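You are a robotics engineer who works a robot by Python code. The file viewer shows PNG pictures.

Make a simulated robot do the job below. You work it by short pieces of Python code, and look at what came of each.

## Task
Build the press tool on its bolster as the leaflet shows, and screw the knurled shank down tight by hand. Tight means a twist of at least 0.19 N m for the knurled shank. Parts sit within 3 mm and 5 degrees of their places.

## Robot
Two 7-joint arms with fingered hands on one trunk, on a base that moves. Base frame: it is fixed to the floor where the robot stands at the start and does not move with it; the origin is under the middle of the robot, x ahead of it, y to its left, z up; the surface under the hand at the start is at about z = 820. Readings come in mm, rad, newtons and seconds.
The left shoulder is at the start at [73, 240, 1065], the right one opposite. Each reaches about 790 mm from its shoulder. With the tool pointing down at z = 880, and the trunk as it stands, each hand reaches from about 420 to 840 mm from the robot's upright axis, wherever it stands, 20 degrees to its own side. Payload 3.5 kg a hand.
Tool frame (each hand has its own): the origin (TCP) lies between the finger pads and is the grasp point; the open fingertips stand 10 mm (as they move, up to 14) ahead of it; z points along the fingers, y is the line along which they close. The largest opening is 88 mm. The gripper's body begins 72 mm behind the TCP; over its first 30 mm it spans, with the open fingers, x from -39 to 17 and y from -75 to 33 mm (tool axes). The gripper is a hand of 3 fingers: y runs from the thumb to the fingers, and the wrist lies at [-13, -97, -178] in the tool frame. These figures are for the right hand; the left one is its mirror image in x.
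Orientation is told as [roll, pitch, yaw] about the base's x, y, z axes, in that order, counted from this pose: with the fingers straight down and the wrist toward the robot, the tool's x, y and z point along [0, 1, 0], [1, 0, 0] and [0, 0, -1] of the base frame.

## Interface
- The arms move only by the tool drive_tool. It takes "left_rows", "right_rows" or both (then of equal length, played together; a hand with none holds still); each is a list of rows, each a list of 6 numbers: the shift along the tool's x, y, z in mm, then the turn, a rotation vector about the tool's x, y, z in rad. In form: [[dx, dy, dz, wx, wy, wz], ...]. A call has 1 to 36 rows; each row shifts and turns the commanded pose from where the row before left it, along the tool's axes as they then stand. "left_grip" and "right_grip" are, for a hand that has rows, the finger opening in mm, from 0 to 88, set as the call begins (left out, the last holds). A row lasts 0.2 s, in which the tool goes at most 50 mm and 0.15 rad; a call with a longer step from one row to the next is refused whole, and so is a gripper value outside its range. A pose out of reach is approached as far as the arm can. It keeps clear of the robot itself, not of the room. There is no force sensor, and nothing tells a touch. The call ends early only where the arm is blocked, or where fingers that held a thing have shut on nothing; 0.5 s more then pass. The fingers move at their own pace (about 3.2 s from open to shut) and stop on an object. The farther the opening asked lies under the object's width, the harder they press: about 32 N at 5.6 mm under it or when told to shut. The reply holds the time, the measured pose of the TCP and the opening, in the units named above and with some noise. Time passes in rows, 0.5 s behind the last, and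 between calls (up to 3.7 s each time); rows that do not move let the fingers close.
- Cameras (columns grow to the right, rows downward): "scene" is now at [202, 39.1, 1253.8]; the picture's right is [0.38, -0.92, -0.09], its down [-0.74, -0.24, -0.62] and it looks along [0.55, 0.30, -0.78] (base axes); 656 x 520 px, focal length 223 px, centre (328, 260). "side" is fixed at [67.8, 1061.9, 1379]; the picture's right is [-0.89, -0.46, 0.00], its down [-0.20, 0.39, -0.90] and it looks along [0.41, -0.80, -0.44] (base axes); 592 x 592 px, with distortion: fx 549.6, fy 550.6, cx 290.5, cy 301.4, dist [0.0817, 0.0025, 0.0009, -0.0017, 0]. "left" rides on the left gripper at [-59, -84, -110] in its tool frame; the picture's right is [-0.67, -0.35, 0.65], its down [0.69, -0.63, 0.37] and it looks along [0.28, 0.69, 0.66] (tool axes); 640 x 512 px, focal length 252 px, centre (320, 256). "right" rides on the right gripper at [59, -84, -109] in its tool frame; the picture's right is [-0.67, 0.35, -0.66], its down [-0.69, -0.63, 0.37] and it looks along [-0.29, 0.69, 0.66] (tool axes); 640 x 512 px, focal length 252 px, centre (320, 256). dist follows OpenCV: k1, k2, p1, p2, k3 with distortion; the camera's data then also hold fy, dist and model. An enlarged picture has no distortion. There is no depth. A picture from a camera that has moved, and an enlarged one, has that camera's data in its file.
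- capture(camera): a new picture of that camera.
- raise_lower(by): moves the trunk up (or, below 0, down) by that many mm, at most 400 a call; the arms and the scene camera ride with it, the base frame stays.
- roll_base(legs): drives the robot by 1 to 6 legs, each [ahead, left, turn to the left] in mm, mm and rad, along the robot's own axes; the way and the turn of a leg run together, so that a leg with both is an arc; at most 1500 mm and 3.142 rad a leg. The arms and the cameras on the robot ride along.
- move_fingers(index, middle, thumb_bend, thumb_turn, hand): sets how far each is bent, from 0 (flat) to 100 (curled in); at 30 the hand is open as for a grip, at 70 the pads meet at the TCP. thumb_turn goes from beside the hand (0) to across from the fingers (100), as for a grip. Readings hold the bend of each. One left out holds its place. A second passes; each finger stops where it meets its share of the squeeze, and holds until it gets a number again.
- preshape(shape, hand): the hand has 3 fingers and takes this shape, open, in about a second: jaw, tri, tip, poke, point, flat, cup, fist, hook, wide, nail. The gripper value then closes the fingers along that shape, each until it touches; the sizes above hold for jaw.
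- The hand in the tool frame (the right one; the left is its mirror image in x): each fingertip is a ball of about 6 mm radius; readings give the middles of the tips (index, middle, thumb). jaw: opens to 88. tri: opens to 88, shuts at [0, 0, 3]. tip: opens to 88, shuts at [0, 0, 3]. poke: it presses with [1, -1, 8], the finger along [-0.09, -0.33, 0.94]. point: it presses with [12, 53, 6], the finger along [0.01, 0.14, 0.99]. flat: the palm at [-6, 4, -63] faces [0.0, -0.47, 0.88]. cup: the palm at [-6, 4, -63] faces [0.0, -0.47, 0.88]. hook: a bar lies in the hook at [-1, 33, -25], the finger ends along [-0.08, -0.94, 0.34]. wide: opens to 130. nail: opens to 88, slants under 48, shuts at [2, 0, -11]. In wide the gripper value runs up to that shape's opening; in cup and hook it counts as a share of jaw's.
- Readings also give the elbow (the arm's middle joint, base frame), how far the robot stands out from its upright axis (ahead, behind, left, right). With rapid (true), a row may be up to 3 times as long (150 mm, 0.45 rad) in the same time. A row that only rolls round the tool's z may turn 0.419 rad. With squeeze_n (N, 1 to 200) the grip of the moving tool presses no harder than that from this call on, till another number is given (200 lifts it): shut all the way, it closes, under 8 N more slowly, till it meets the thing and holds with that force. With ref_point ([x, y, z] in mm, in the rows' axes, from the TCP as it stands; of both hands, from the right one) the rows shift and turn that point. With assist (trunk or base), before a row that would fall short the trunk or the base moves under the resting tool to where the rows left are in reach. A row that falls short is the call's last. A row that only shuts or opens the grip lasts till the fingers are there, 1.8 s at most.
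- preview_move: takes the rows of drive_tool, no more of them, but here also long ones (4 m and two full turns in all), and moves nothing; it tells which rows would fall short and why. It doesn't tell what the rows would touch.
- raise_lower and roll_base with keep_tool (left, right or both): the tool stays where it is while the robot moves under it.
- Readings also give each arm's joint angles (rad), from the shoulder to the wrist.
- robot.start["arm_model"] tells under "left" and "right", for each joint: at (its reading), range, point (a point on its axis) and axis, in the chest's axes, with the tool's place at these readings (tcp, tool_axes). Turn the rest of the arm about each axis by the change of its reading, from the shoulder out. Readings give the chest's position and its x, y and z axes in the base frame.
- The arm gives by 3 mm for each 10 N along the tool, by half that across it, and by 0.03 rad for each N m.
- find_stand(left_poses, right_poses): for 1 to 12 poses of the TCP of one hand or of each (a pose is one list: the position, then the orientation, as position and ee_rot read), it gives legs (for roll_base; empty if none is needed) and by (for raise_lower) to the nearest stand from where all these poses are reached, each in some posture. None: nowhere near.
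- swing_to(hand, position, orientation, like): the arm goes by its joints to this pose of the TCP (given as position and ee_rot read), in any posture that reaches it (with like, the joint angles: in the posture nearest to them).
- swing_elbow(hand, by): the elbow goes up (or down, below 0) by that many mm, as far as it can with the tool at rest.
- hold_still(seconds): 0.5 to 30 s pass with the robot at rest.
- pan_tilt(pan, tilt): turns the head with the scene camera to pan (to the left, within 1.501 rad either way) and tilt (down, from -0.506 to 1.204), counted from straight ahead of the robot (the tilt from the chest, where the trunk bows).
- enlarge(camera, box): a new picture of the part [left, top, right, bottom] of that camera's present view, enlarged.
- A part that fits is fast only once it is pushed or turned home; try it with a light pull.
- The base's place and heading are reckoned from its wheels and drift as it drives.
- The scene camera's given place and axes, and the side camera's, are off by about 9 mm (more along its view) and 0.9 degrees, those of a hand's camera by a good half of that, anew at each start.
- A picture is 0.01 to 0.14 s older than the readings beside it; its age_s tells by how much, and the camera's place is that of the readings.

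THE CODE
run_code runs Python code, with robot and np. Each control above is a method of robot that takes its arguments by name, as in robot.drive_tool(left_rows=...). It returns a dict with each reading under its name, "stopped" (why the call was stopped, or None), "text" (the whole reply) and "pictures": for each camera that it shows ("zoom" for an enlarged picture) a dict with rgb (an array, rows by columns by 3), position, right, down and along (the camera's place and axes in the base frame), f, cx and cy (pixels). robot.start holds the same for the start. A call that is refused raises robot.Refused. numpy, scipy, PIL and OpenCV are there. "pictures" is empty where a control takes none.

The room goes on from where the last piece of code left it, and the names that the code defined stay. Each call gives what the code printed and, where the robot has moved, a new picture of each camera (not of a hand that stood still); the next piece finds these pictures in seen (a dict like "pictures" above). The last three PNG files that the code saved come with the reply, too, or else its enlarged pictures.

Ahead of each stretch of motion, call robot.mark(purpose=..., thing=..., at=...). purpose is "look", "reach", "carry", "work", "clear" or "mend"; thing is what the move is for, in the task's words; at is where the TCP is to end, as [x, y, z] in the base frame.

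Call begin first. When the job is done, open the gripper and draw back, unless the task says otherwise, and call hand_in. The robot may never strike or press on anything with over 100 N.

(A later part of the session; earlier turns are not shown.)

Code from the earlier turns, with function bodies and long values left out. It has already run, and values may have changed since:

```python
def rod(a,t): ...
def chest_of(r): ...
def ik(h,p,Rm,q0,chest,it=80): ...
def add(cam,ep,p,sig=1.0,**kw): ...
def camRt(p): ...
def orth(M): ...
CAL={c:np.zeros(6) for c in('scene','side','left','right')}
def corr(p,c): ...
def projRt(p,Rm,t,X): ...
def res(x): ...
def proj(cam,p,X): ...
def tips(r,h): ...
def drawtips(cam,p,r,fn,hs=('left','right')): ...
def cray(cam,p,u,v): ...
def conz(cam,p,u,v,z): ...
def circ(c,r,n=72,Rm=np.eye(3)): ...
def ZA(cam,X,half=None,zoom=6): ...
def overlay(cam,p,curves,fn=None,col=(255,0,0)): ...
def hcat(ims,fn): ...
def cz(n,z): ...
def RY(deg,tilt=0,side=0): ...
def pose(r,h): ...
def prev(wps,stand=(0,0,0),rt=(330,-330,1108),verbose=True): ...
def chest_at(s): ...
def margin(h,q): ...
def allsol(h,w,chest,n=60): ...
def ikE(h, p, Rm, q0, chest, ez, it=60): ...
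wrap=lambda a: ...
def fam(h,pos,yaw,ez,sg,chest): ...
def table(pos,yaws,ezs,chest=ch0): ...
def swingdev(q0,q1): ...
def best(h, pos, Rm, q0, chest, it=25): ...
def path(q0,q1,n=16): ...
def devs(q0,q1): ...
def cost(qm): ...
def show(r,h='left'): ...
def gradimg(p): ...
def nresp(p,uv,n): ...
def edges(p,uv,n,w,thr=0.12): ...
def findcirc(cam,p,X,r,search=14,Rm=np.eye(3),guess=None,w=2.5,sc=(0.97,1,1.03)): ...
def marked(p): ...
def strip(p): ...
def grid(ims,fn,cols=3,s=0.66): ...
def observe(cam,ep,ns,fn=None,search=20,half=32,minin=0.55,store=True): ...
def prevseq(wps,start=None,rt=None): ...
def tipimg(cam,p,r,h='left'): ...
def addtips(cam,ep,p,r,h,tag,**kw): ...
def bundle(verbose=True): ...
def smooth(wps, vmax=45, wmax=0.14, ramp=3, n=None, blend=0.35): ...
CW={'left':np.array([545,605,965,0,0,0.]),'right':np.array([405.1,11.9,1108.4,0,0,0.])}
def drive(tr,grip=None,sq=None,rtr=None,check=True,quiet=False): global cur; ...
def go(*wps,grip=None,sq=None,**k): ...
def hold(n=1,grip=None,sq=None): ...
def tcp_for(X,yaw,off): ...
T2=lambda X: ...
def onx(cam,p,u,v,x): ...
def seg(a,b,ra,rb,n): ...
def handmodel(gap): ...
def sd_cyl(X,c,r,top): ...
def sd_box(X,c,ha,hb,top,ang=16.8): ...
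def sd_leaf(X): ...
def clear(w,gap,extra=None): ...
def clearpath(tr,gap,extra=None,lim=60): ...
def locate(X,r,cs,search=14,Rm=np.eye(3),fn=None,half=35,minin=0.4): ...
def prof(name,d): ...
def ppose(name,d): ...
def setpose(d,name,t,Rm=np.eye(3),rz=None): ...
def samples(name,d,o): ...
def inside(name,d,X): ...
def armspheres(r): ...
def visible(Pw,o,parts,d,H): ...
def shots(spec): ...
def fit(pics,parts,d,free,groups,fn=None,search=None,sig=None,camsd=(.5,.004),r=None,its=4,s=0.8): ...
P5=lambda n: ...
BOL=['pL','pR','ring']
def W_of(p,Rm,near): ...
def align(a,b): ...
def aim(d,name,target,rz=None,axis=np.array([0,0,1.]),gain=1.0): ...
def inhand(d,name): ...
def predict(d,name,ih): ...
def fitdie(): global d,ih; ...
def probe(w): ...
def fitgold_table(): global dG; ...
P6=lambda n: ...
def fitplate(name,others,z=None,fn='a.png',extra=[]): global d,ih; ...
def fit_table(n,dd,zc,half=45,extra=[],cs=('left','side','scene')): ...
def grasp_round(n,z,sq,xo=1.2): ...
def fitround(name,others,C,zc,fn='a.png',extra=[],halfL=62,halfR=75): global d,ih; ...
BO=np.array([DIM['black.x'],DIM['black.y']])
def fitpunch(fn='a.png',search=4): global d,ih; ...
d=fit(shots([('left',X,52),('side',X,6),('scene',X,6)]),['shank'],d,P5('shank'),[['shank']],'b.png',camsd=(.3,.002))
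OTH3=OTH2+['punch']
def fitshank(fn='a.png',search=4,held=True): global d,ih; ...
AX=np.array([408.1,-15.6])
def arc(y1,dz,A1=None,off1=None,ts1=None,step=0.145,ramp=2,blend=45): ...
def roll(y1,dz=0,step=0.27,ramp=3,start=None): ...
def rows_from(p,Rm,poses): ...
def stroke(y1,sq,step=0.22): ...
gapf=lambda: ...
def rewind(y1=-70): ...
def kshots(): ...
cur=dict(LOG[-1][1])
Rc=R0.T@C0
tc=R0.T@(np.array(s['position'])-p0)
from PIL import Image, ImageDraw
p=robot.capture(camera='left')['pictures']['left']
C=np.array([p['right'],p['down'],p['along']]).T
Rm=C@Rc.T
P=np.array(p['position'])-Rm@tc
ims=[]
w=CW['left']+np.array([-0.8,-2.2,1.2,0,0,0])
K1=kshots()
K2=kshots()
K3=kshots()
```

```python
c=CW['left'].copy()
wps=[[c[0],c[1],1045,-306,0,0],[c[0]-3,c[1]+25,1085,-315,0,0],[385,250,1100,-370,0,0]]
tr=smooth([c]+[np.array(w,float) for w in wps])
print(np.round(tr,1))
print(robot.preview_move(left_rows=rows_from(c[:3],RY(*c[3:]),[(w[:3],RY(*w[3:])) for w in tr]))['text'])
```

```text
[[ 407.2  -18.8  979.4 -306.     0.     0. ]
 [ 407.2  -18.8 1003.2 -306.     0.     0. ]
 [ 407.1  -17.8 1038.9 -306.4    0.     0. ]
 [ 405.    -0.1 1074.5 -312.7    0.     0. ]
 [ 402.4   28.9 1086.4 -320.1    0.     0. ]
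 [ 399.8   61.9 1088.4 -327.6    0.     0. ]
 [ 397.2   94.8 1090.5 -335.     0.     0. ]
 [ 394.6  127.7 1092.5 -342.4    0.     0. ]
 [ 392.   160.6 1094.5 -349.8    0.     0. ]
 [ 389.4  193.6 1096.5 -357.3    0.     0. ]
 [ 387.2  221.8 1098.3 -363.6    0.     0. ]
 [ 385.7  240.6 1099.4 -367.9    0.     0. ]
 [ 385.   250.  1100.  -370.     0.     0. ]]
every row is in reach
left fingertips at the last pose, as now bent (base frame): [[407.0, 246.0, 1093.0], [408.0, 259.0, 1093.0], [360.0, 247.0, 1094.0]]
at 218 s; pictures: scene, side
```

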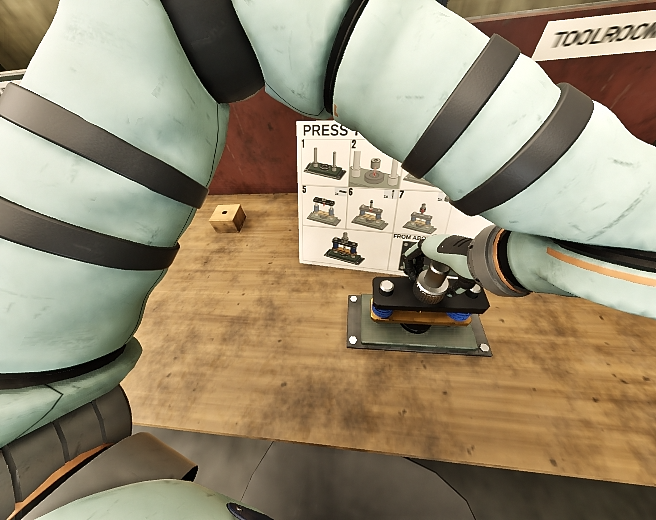

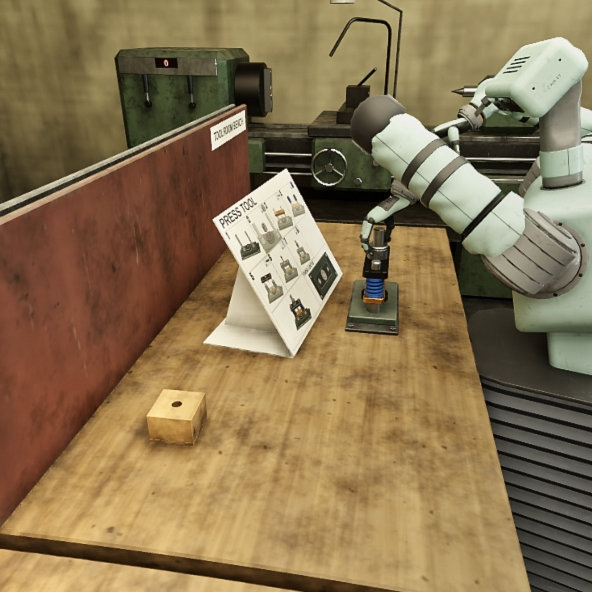

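```python
robot.mark(purpose='clear',thing='knurled shank',at=[385,250,1100])
hold(1,grip=62)
assert cur['left_finger_gap']>50
drive(tr,grip=88)
K4=kshots()
grid([k['rgb'] for k in K3+K4],'k.png')
X=np.r_[BO,915]
pics=shots([('scene',X,3.2),('right',X,110),('side',X,4.5)])
grid([p['rgb'] for p in pics],'b.png',s=0.85)
```

```text
t 219.6 stop None pos [408.6, -16.2, 962.9] rot [-0.17 -0.11 54.2 ] gap 61.7 tips [[-5.0, 36.7, 3.7], [8.8, 36.5, 3.3], [-0.8, -38.2, 1.8]] 
   q [2.388, 0.45, -1.648, 1.859, -2.08, 2.149, -1.169] elbow [354.9, 181.6, 1248.6] chest [44.8, -2.4, 1070.3] base [-1.2, -4.0, -0.004]
   rows 1 cmd [ 407.2  -18.8  967.5 -306.     0.     0. ] err [ 1.4  2.6 -4.6] mrad [-0. -4.  4.] bend [42.0, 42.0, 42.0, 98.0]
    ["left joints allow a turn about the tool's z of: [2.094, -4.363]"]
t 223.4 stop None pos [385.1, 252.3, 1096.5] rot [ 0.   -0.29 -9.74] gap 82.3 tips [[-5.4, 48.1, 2.7], [8.1, 50.7, 2.9], [0.0, -49.7, 0.8]] 
   q [2.503, 1.895, -1.543, 2.398, -1.847, 1.655, -2.747] elbow [139.1, 512.6, 1191.4] chest [43.2, -0.4, 1069.0] base [-1.2, -4.0, -0.004]
   rows 13 cmd [ 385.  250. 1100. -370.    0.    0.] err [ 0.1  2.3 -3.5] mrad [-1. -5.  5.] bend [31.0, 30.0, 33.0, 97.0]
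    ["left joints allow a turn about the tool's z of: [0.175, -5.76]"]
at 223 s; pictures: scene, left, side, k.png, b.png
```

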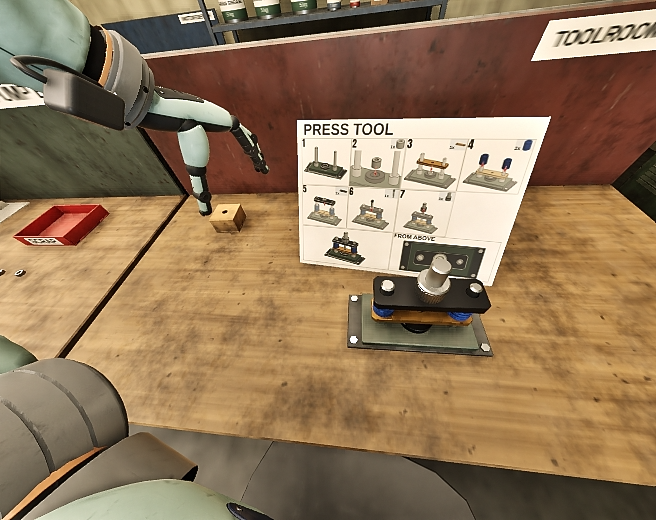

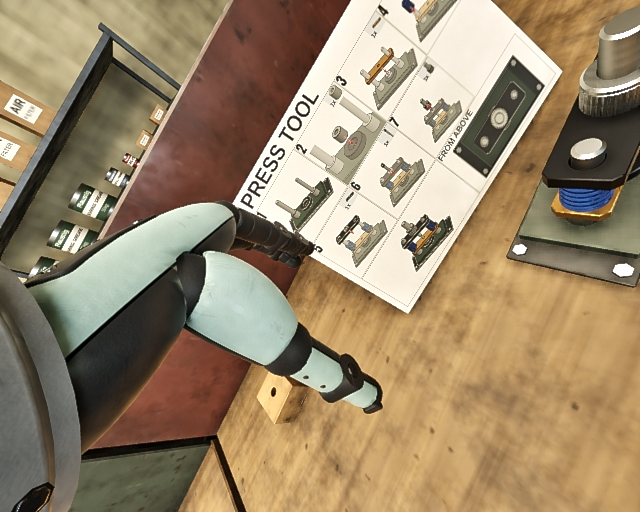

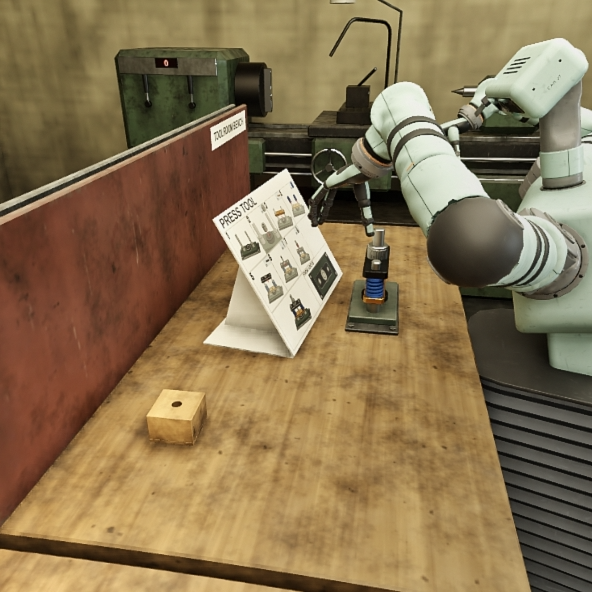

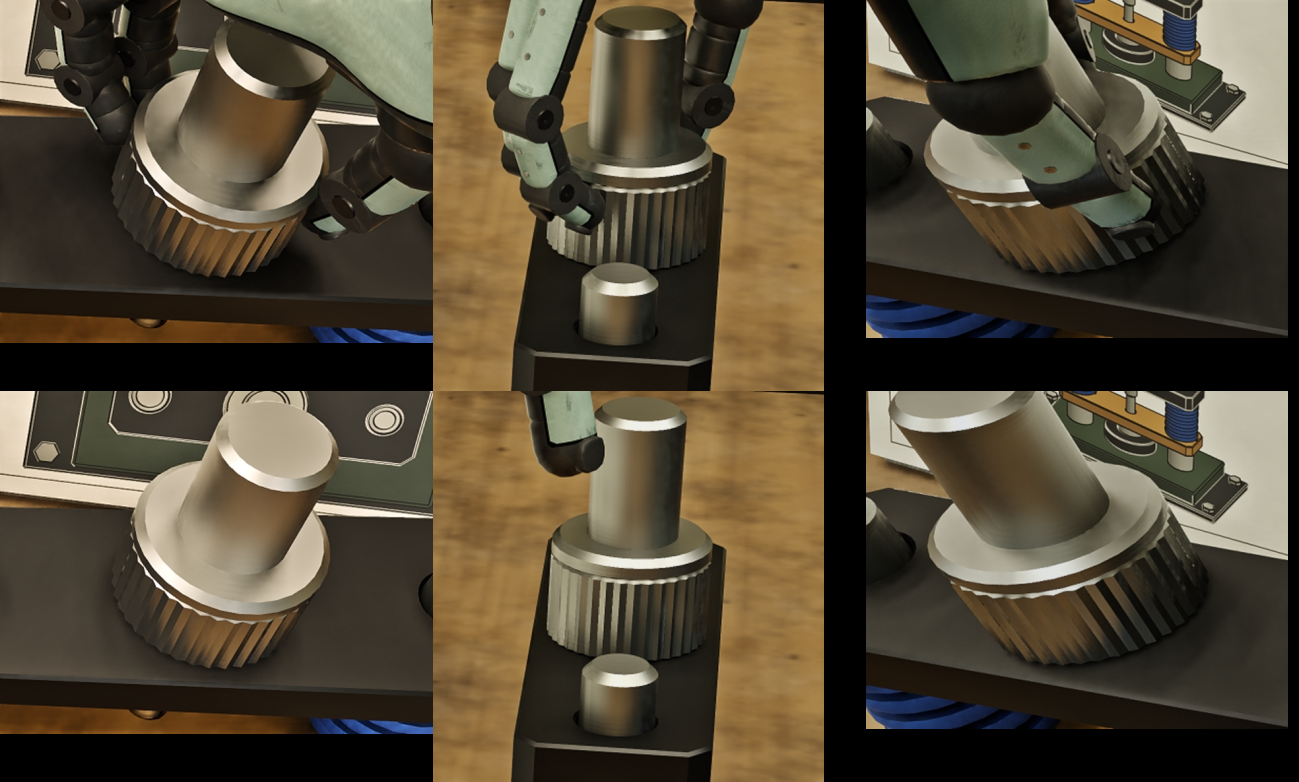

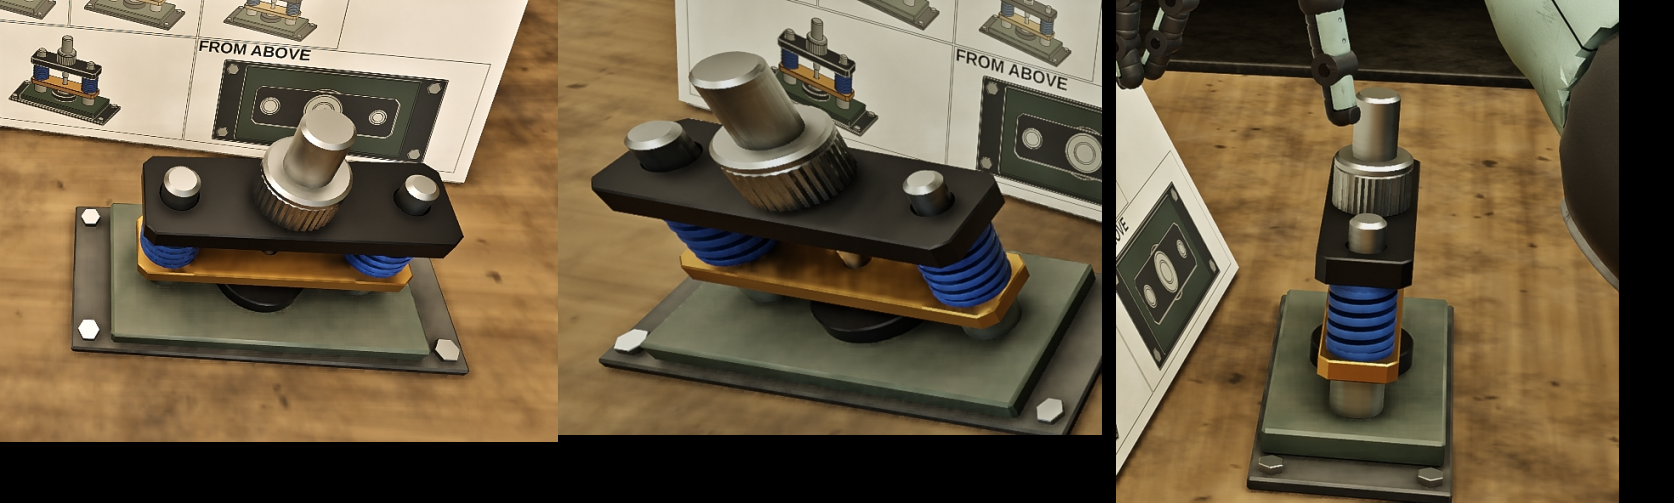

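```python
X=np.r_[BO,920]
pics=shots([('left',X,100),('scene',X,3.6),('right',X,100),('side',X,5)])
free=P5('shank')+P5('black')+P5('gold')
d=fit(pics,BOL+OTH3+['shank'],d,free,[BOL+OTH3,['shank']],'a.png',s=0.85,search=[2.5,2.5],its=5)
print('gap',gapf())
a=robot.start['pictures']['side']['rgb']; b=robot.capture(camera='side')['pictures']['side']['rgb']
a2=robot.start['pictures']['scene']['rgb']; b2=robot.capture(camera='scene')['pictures']['scene']['rgb']
grid([a,b,a2,b2],'b.png',cols=2,s=1)
q=robot.enlarge(camera='scene',box=[290,105,555,315])['pictures']['zoom']['rgb']; Image.fromarray(q).save('c.png')
```

```text
shank.x=408.28(0.05) shank.y=-15.59(0.07) shank.z=943.14(0.05) shank.rx=0.08(0.07) shank.ry=0.01(0.06) black.x=408.32(0.05) black.y=-15.38(0.05) black.z=926.62(0.05) black.rx=0.35(0.05) black.ry=0.04(0.11) gold.x=408.02(0.06) gold.y=-15.87(0.07) gold.z=869.88(0.08) gold.rx=0.06(0.08) gold.ry=-0.08(0.19)
   left [-0.2 -0.3  0. ] [-2.8  0.1 -2.1] {'pL': '96/106', 'ring': '4/7', 'gold': '72/97', 'spr2': '31/33', 'black': '113/190', 'shank': '132/159'}
   scene [ 0.6 -0.   0.2] [-1.5 -1.6 -1.5] {'pL': '92/114', 'pR': '99/112', 'ring': '50/60', 'gold': '162/222', 'spr1': '21/23', 'spr2': '30/31', 'black': '240/390', 'punch': '3/3', 'shank': '210/275'}
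   right [ 0.8 -0.5 -0.3] [ 1.7 -0.3 -2.7] {'pL': '92/107', 'pR': '115/129', 'ring': '50/60', 'gold': '177/243', 'spr1': '41/44', 'spr2': '25/27', 'black': '268/349', 'punch': '8/10', 'shank': '227/260'}
   side [ 0.4 -0.2 -0.1] [-0.8 -0.2 -1.7] {'pL': '105/127', 'ring': '65/79', 'gold': '152/204', 'spr2': '33/48', 'black': '162/266', 'shank': '194/230'}
gap 0.4935522406054531
at 223 s; pictures: a.png, b.png, c.png
```

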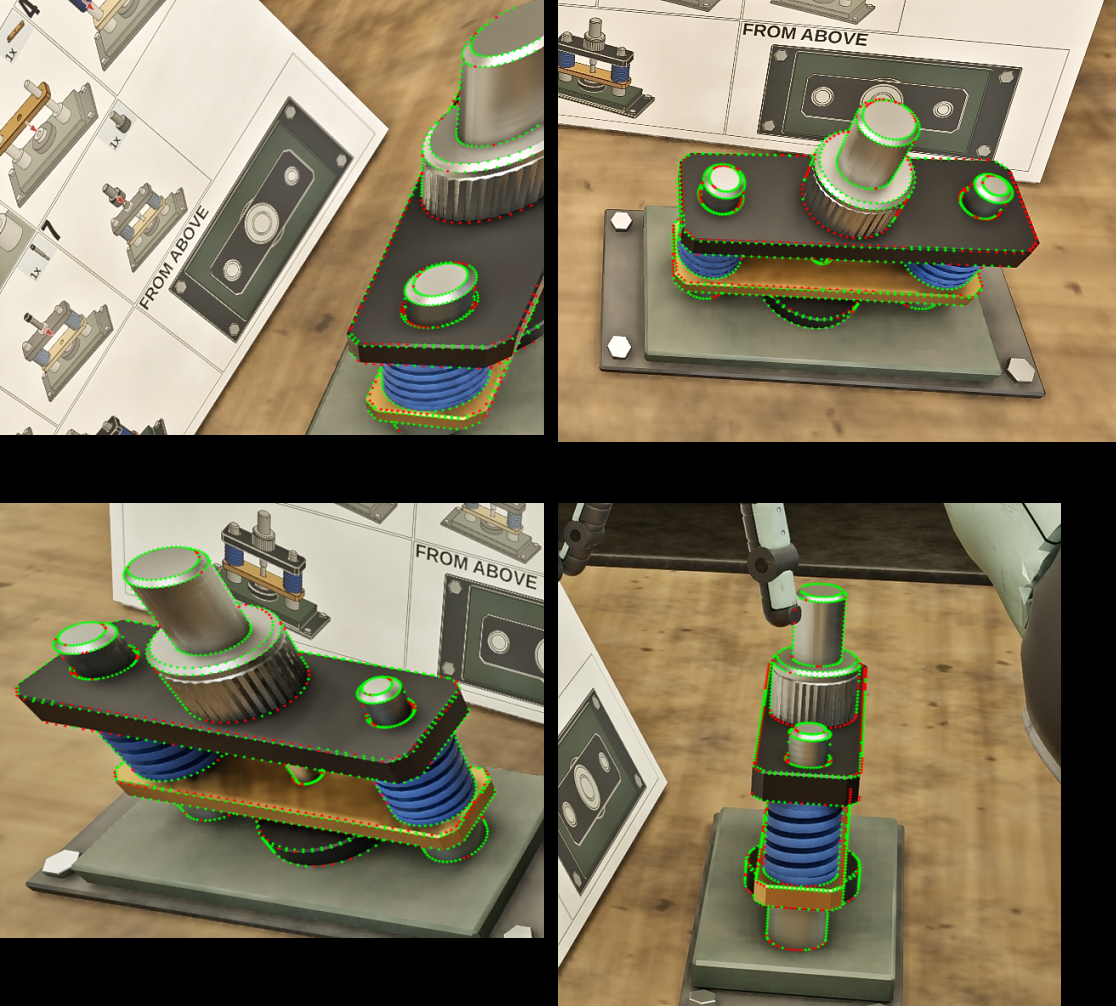

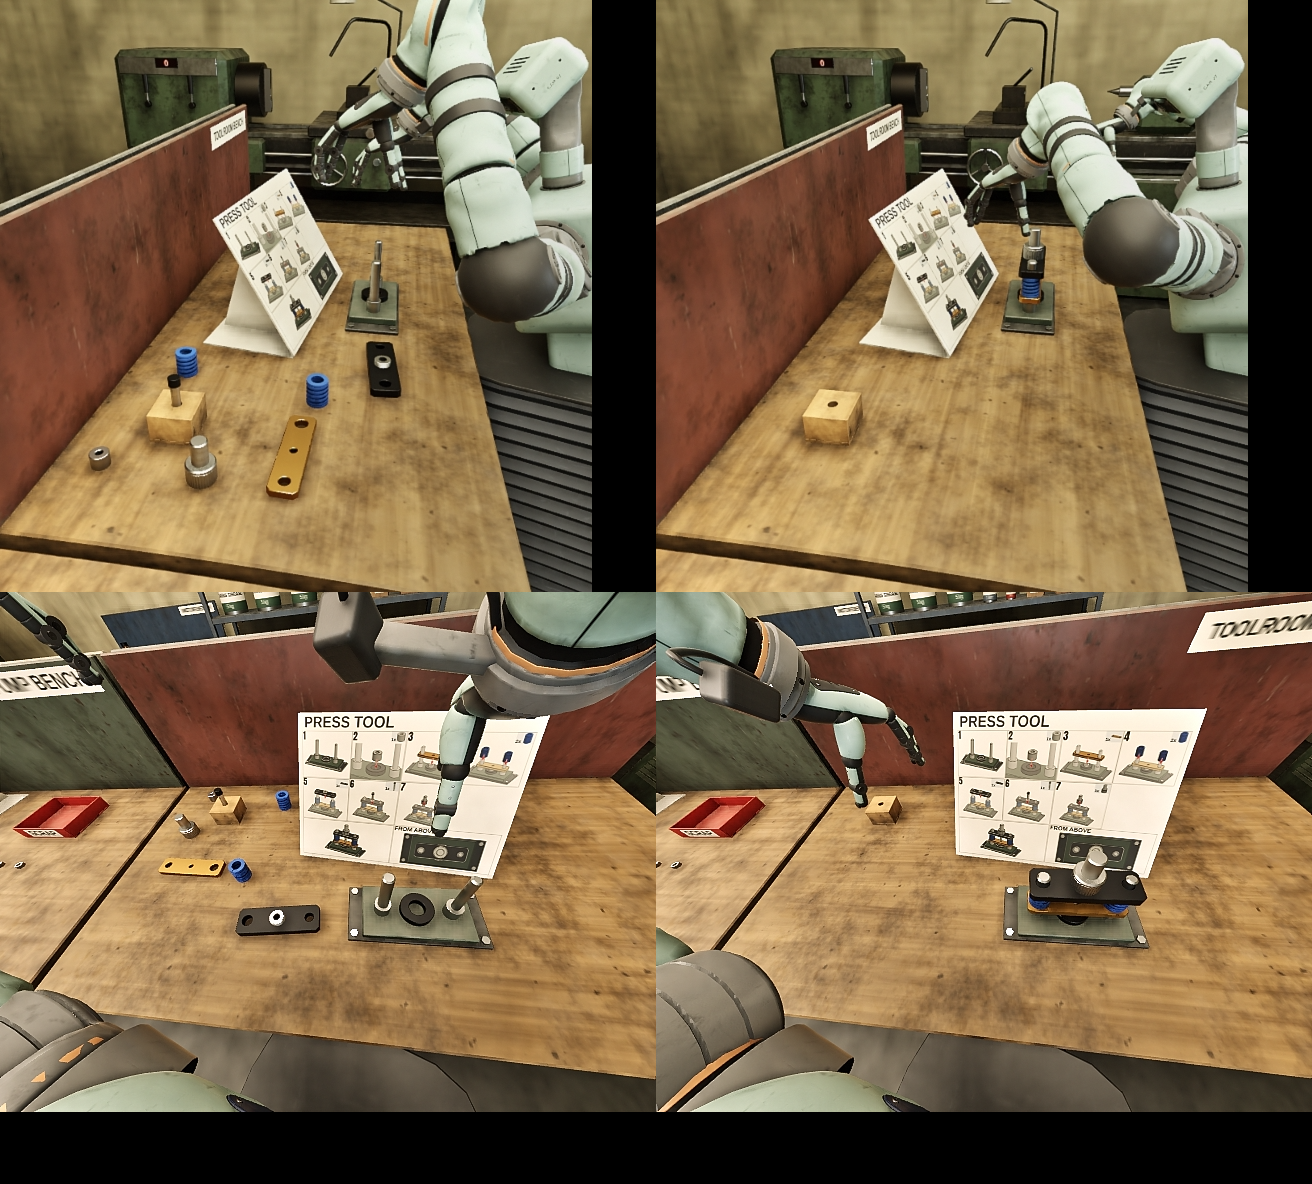

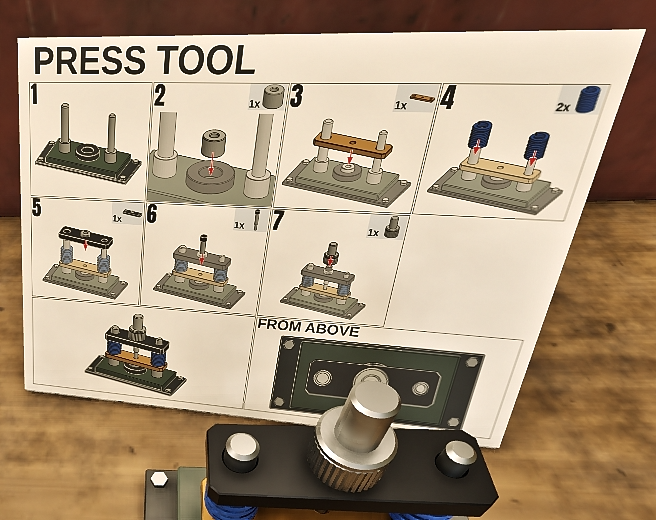

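Request:
hand_in()

```text
Handed in.
```

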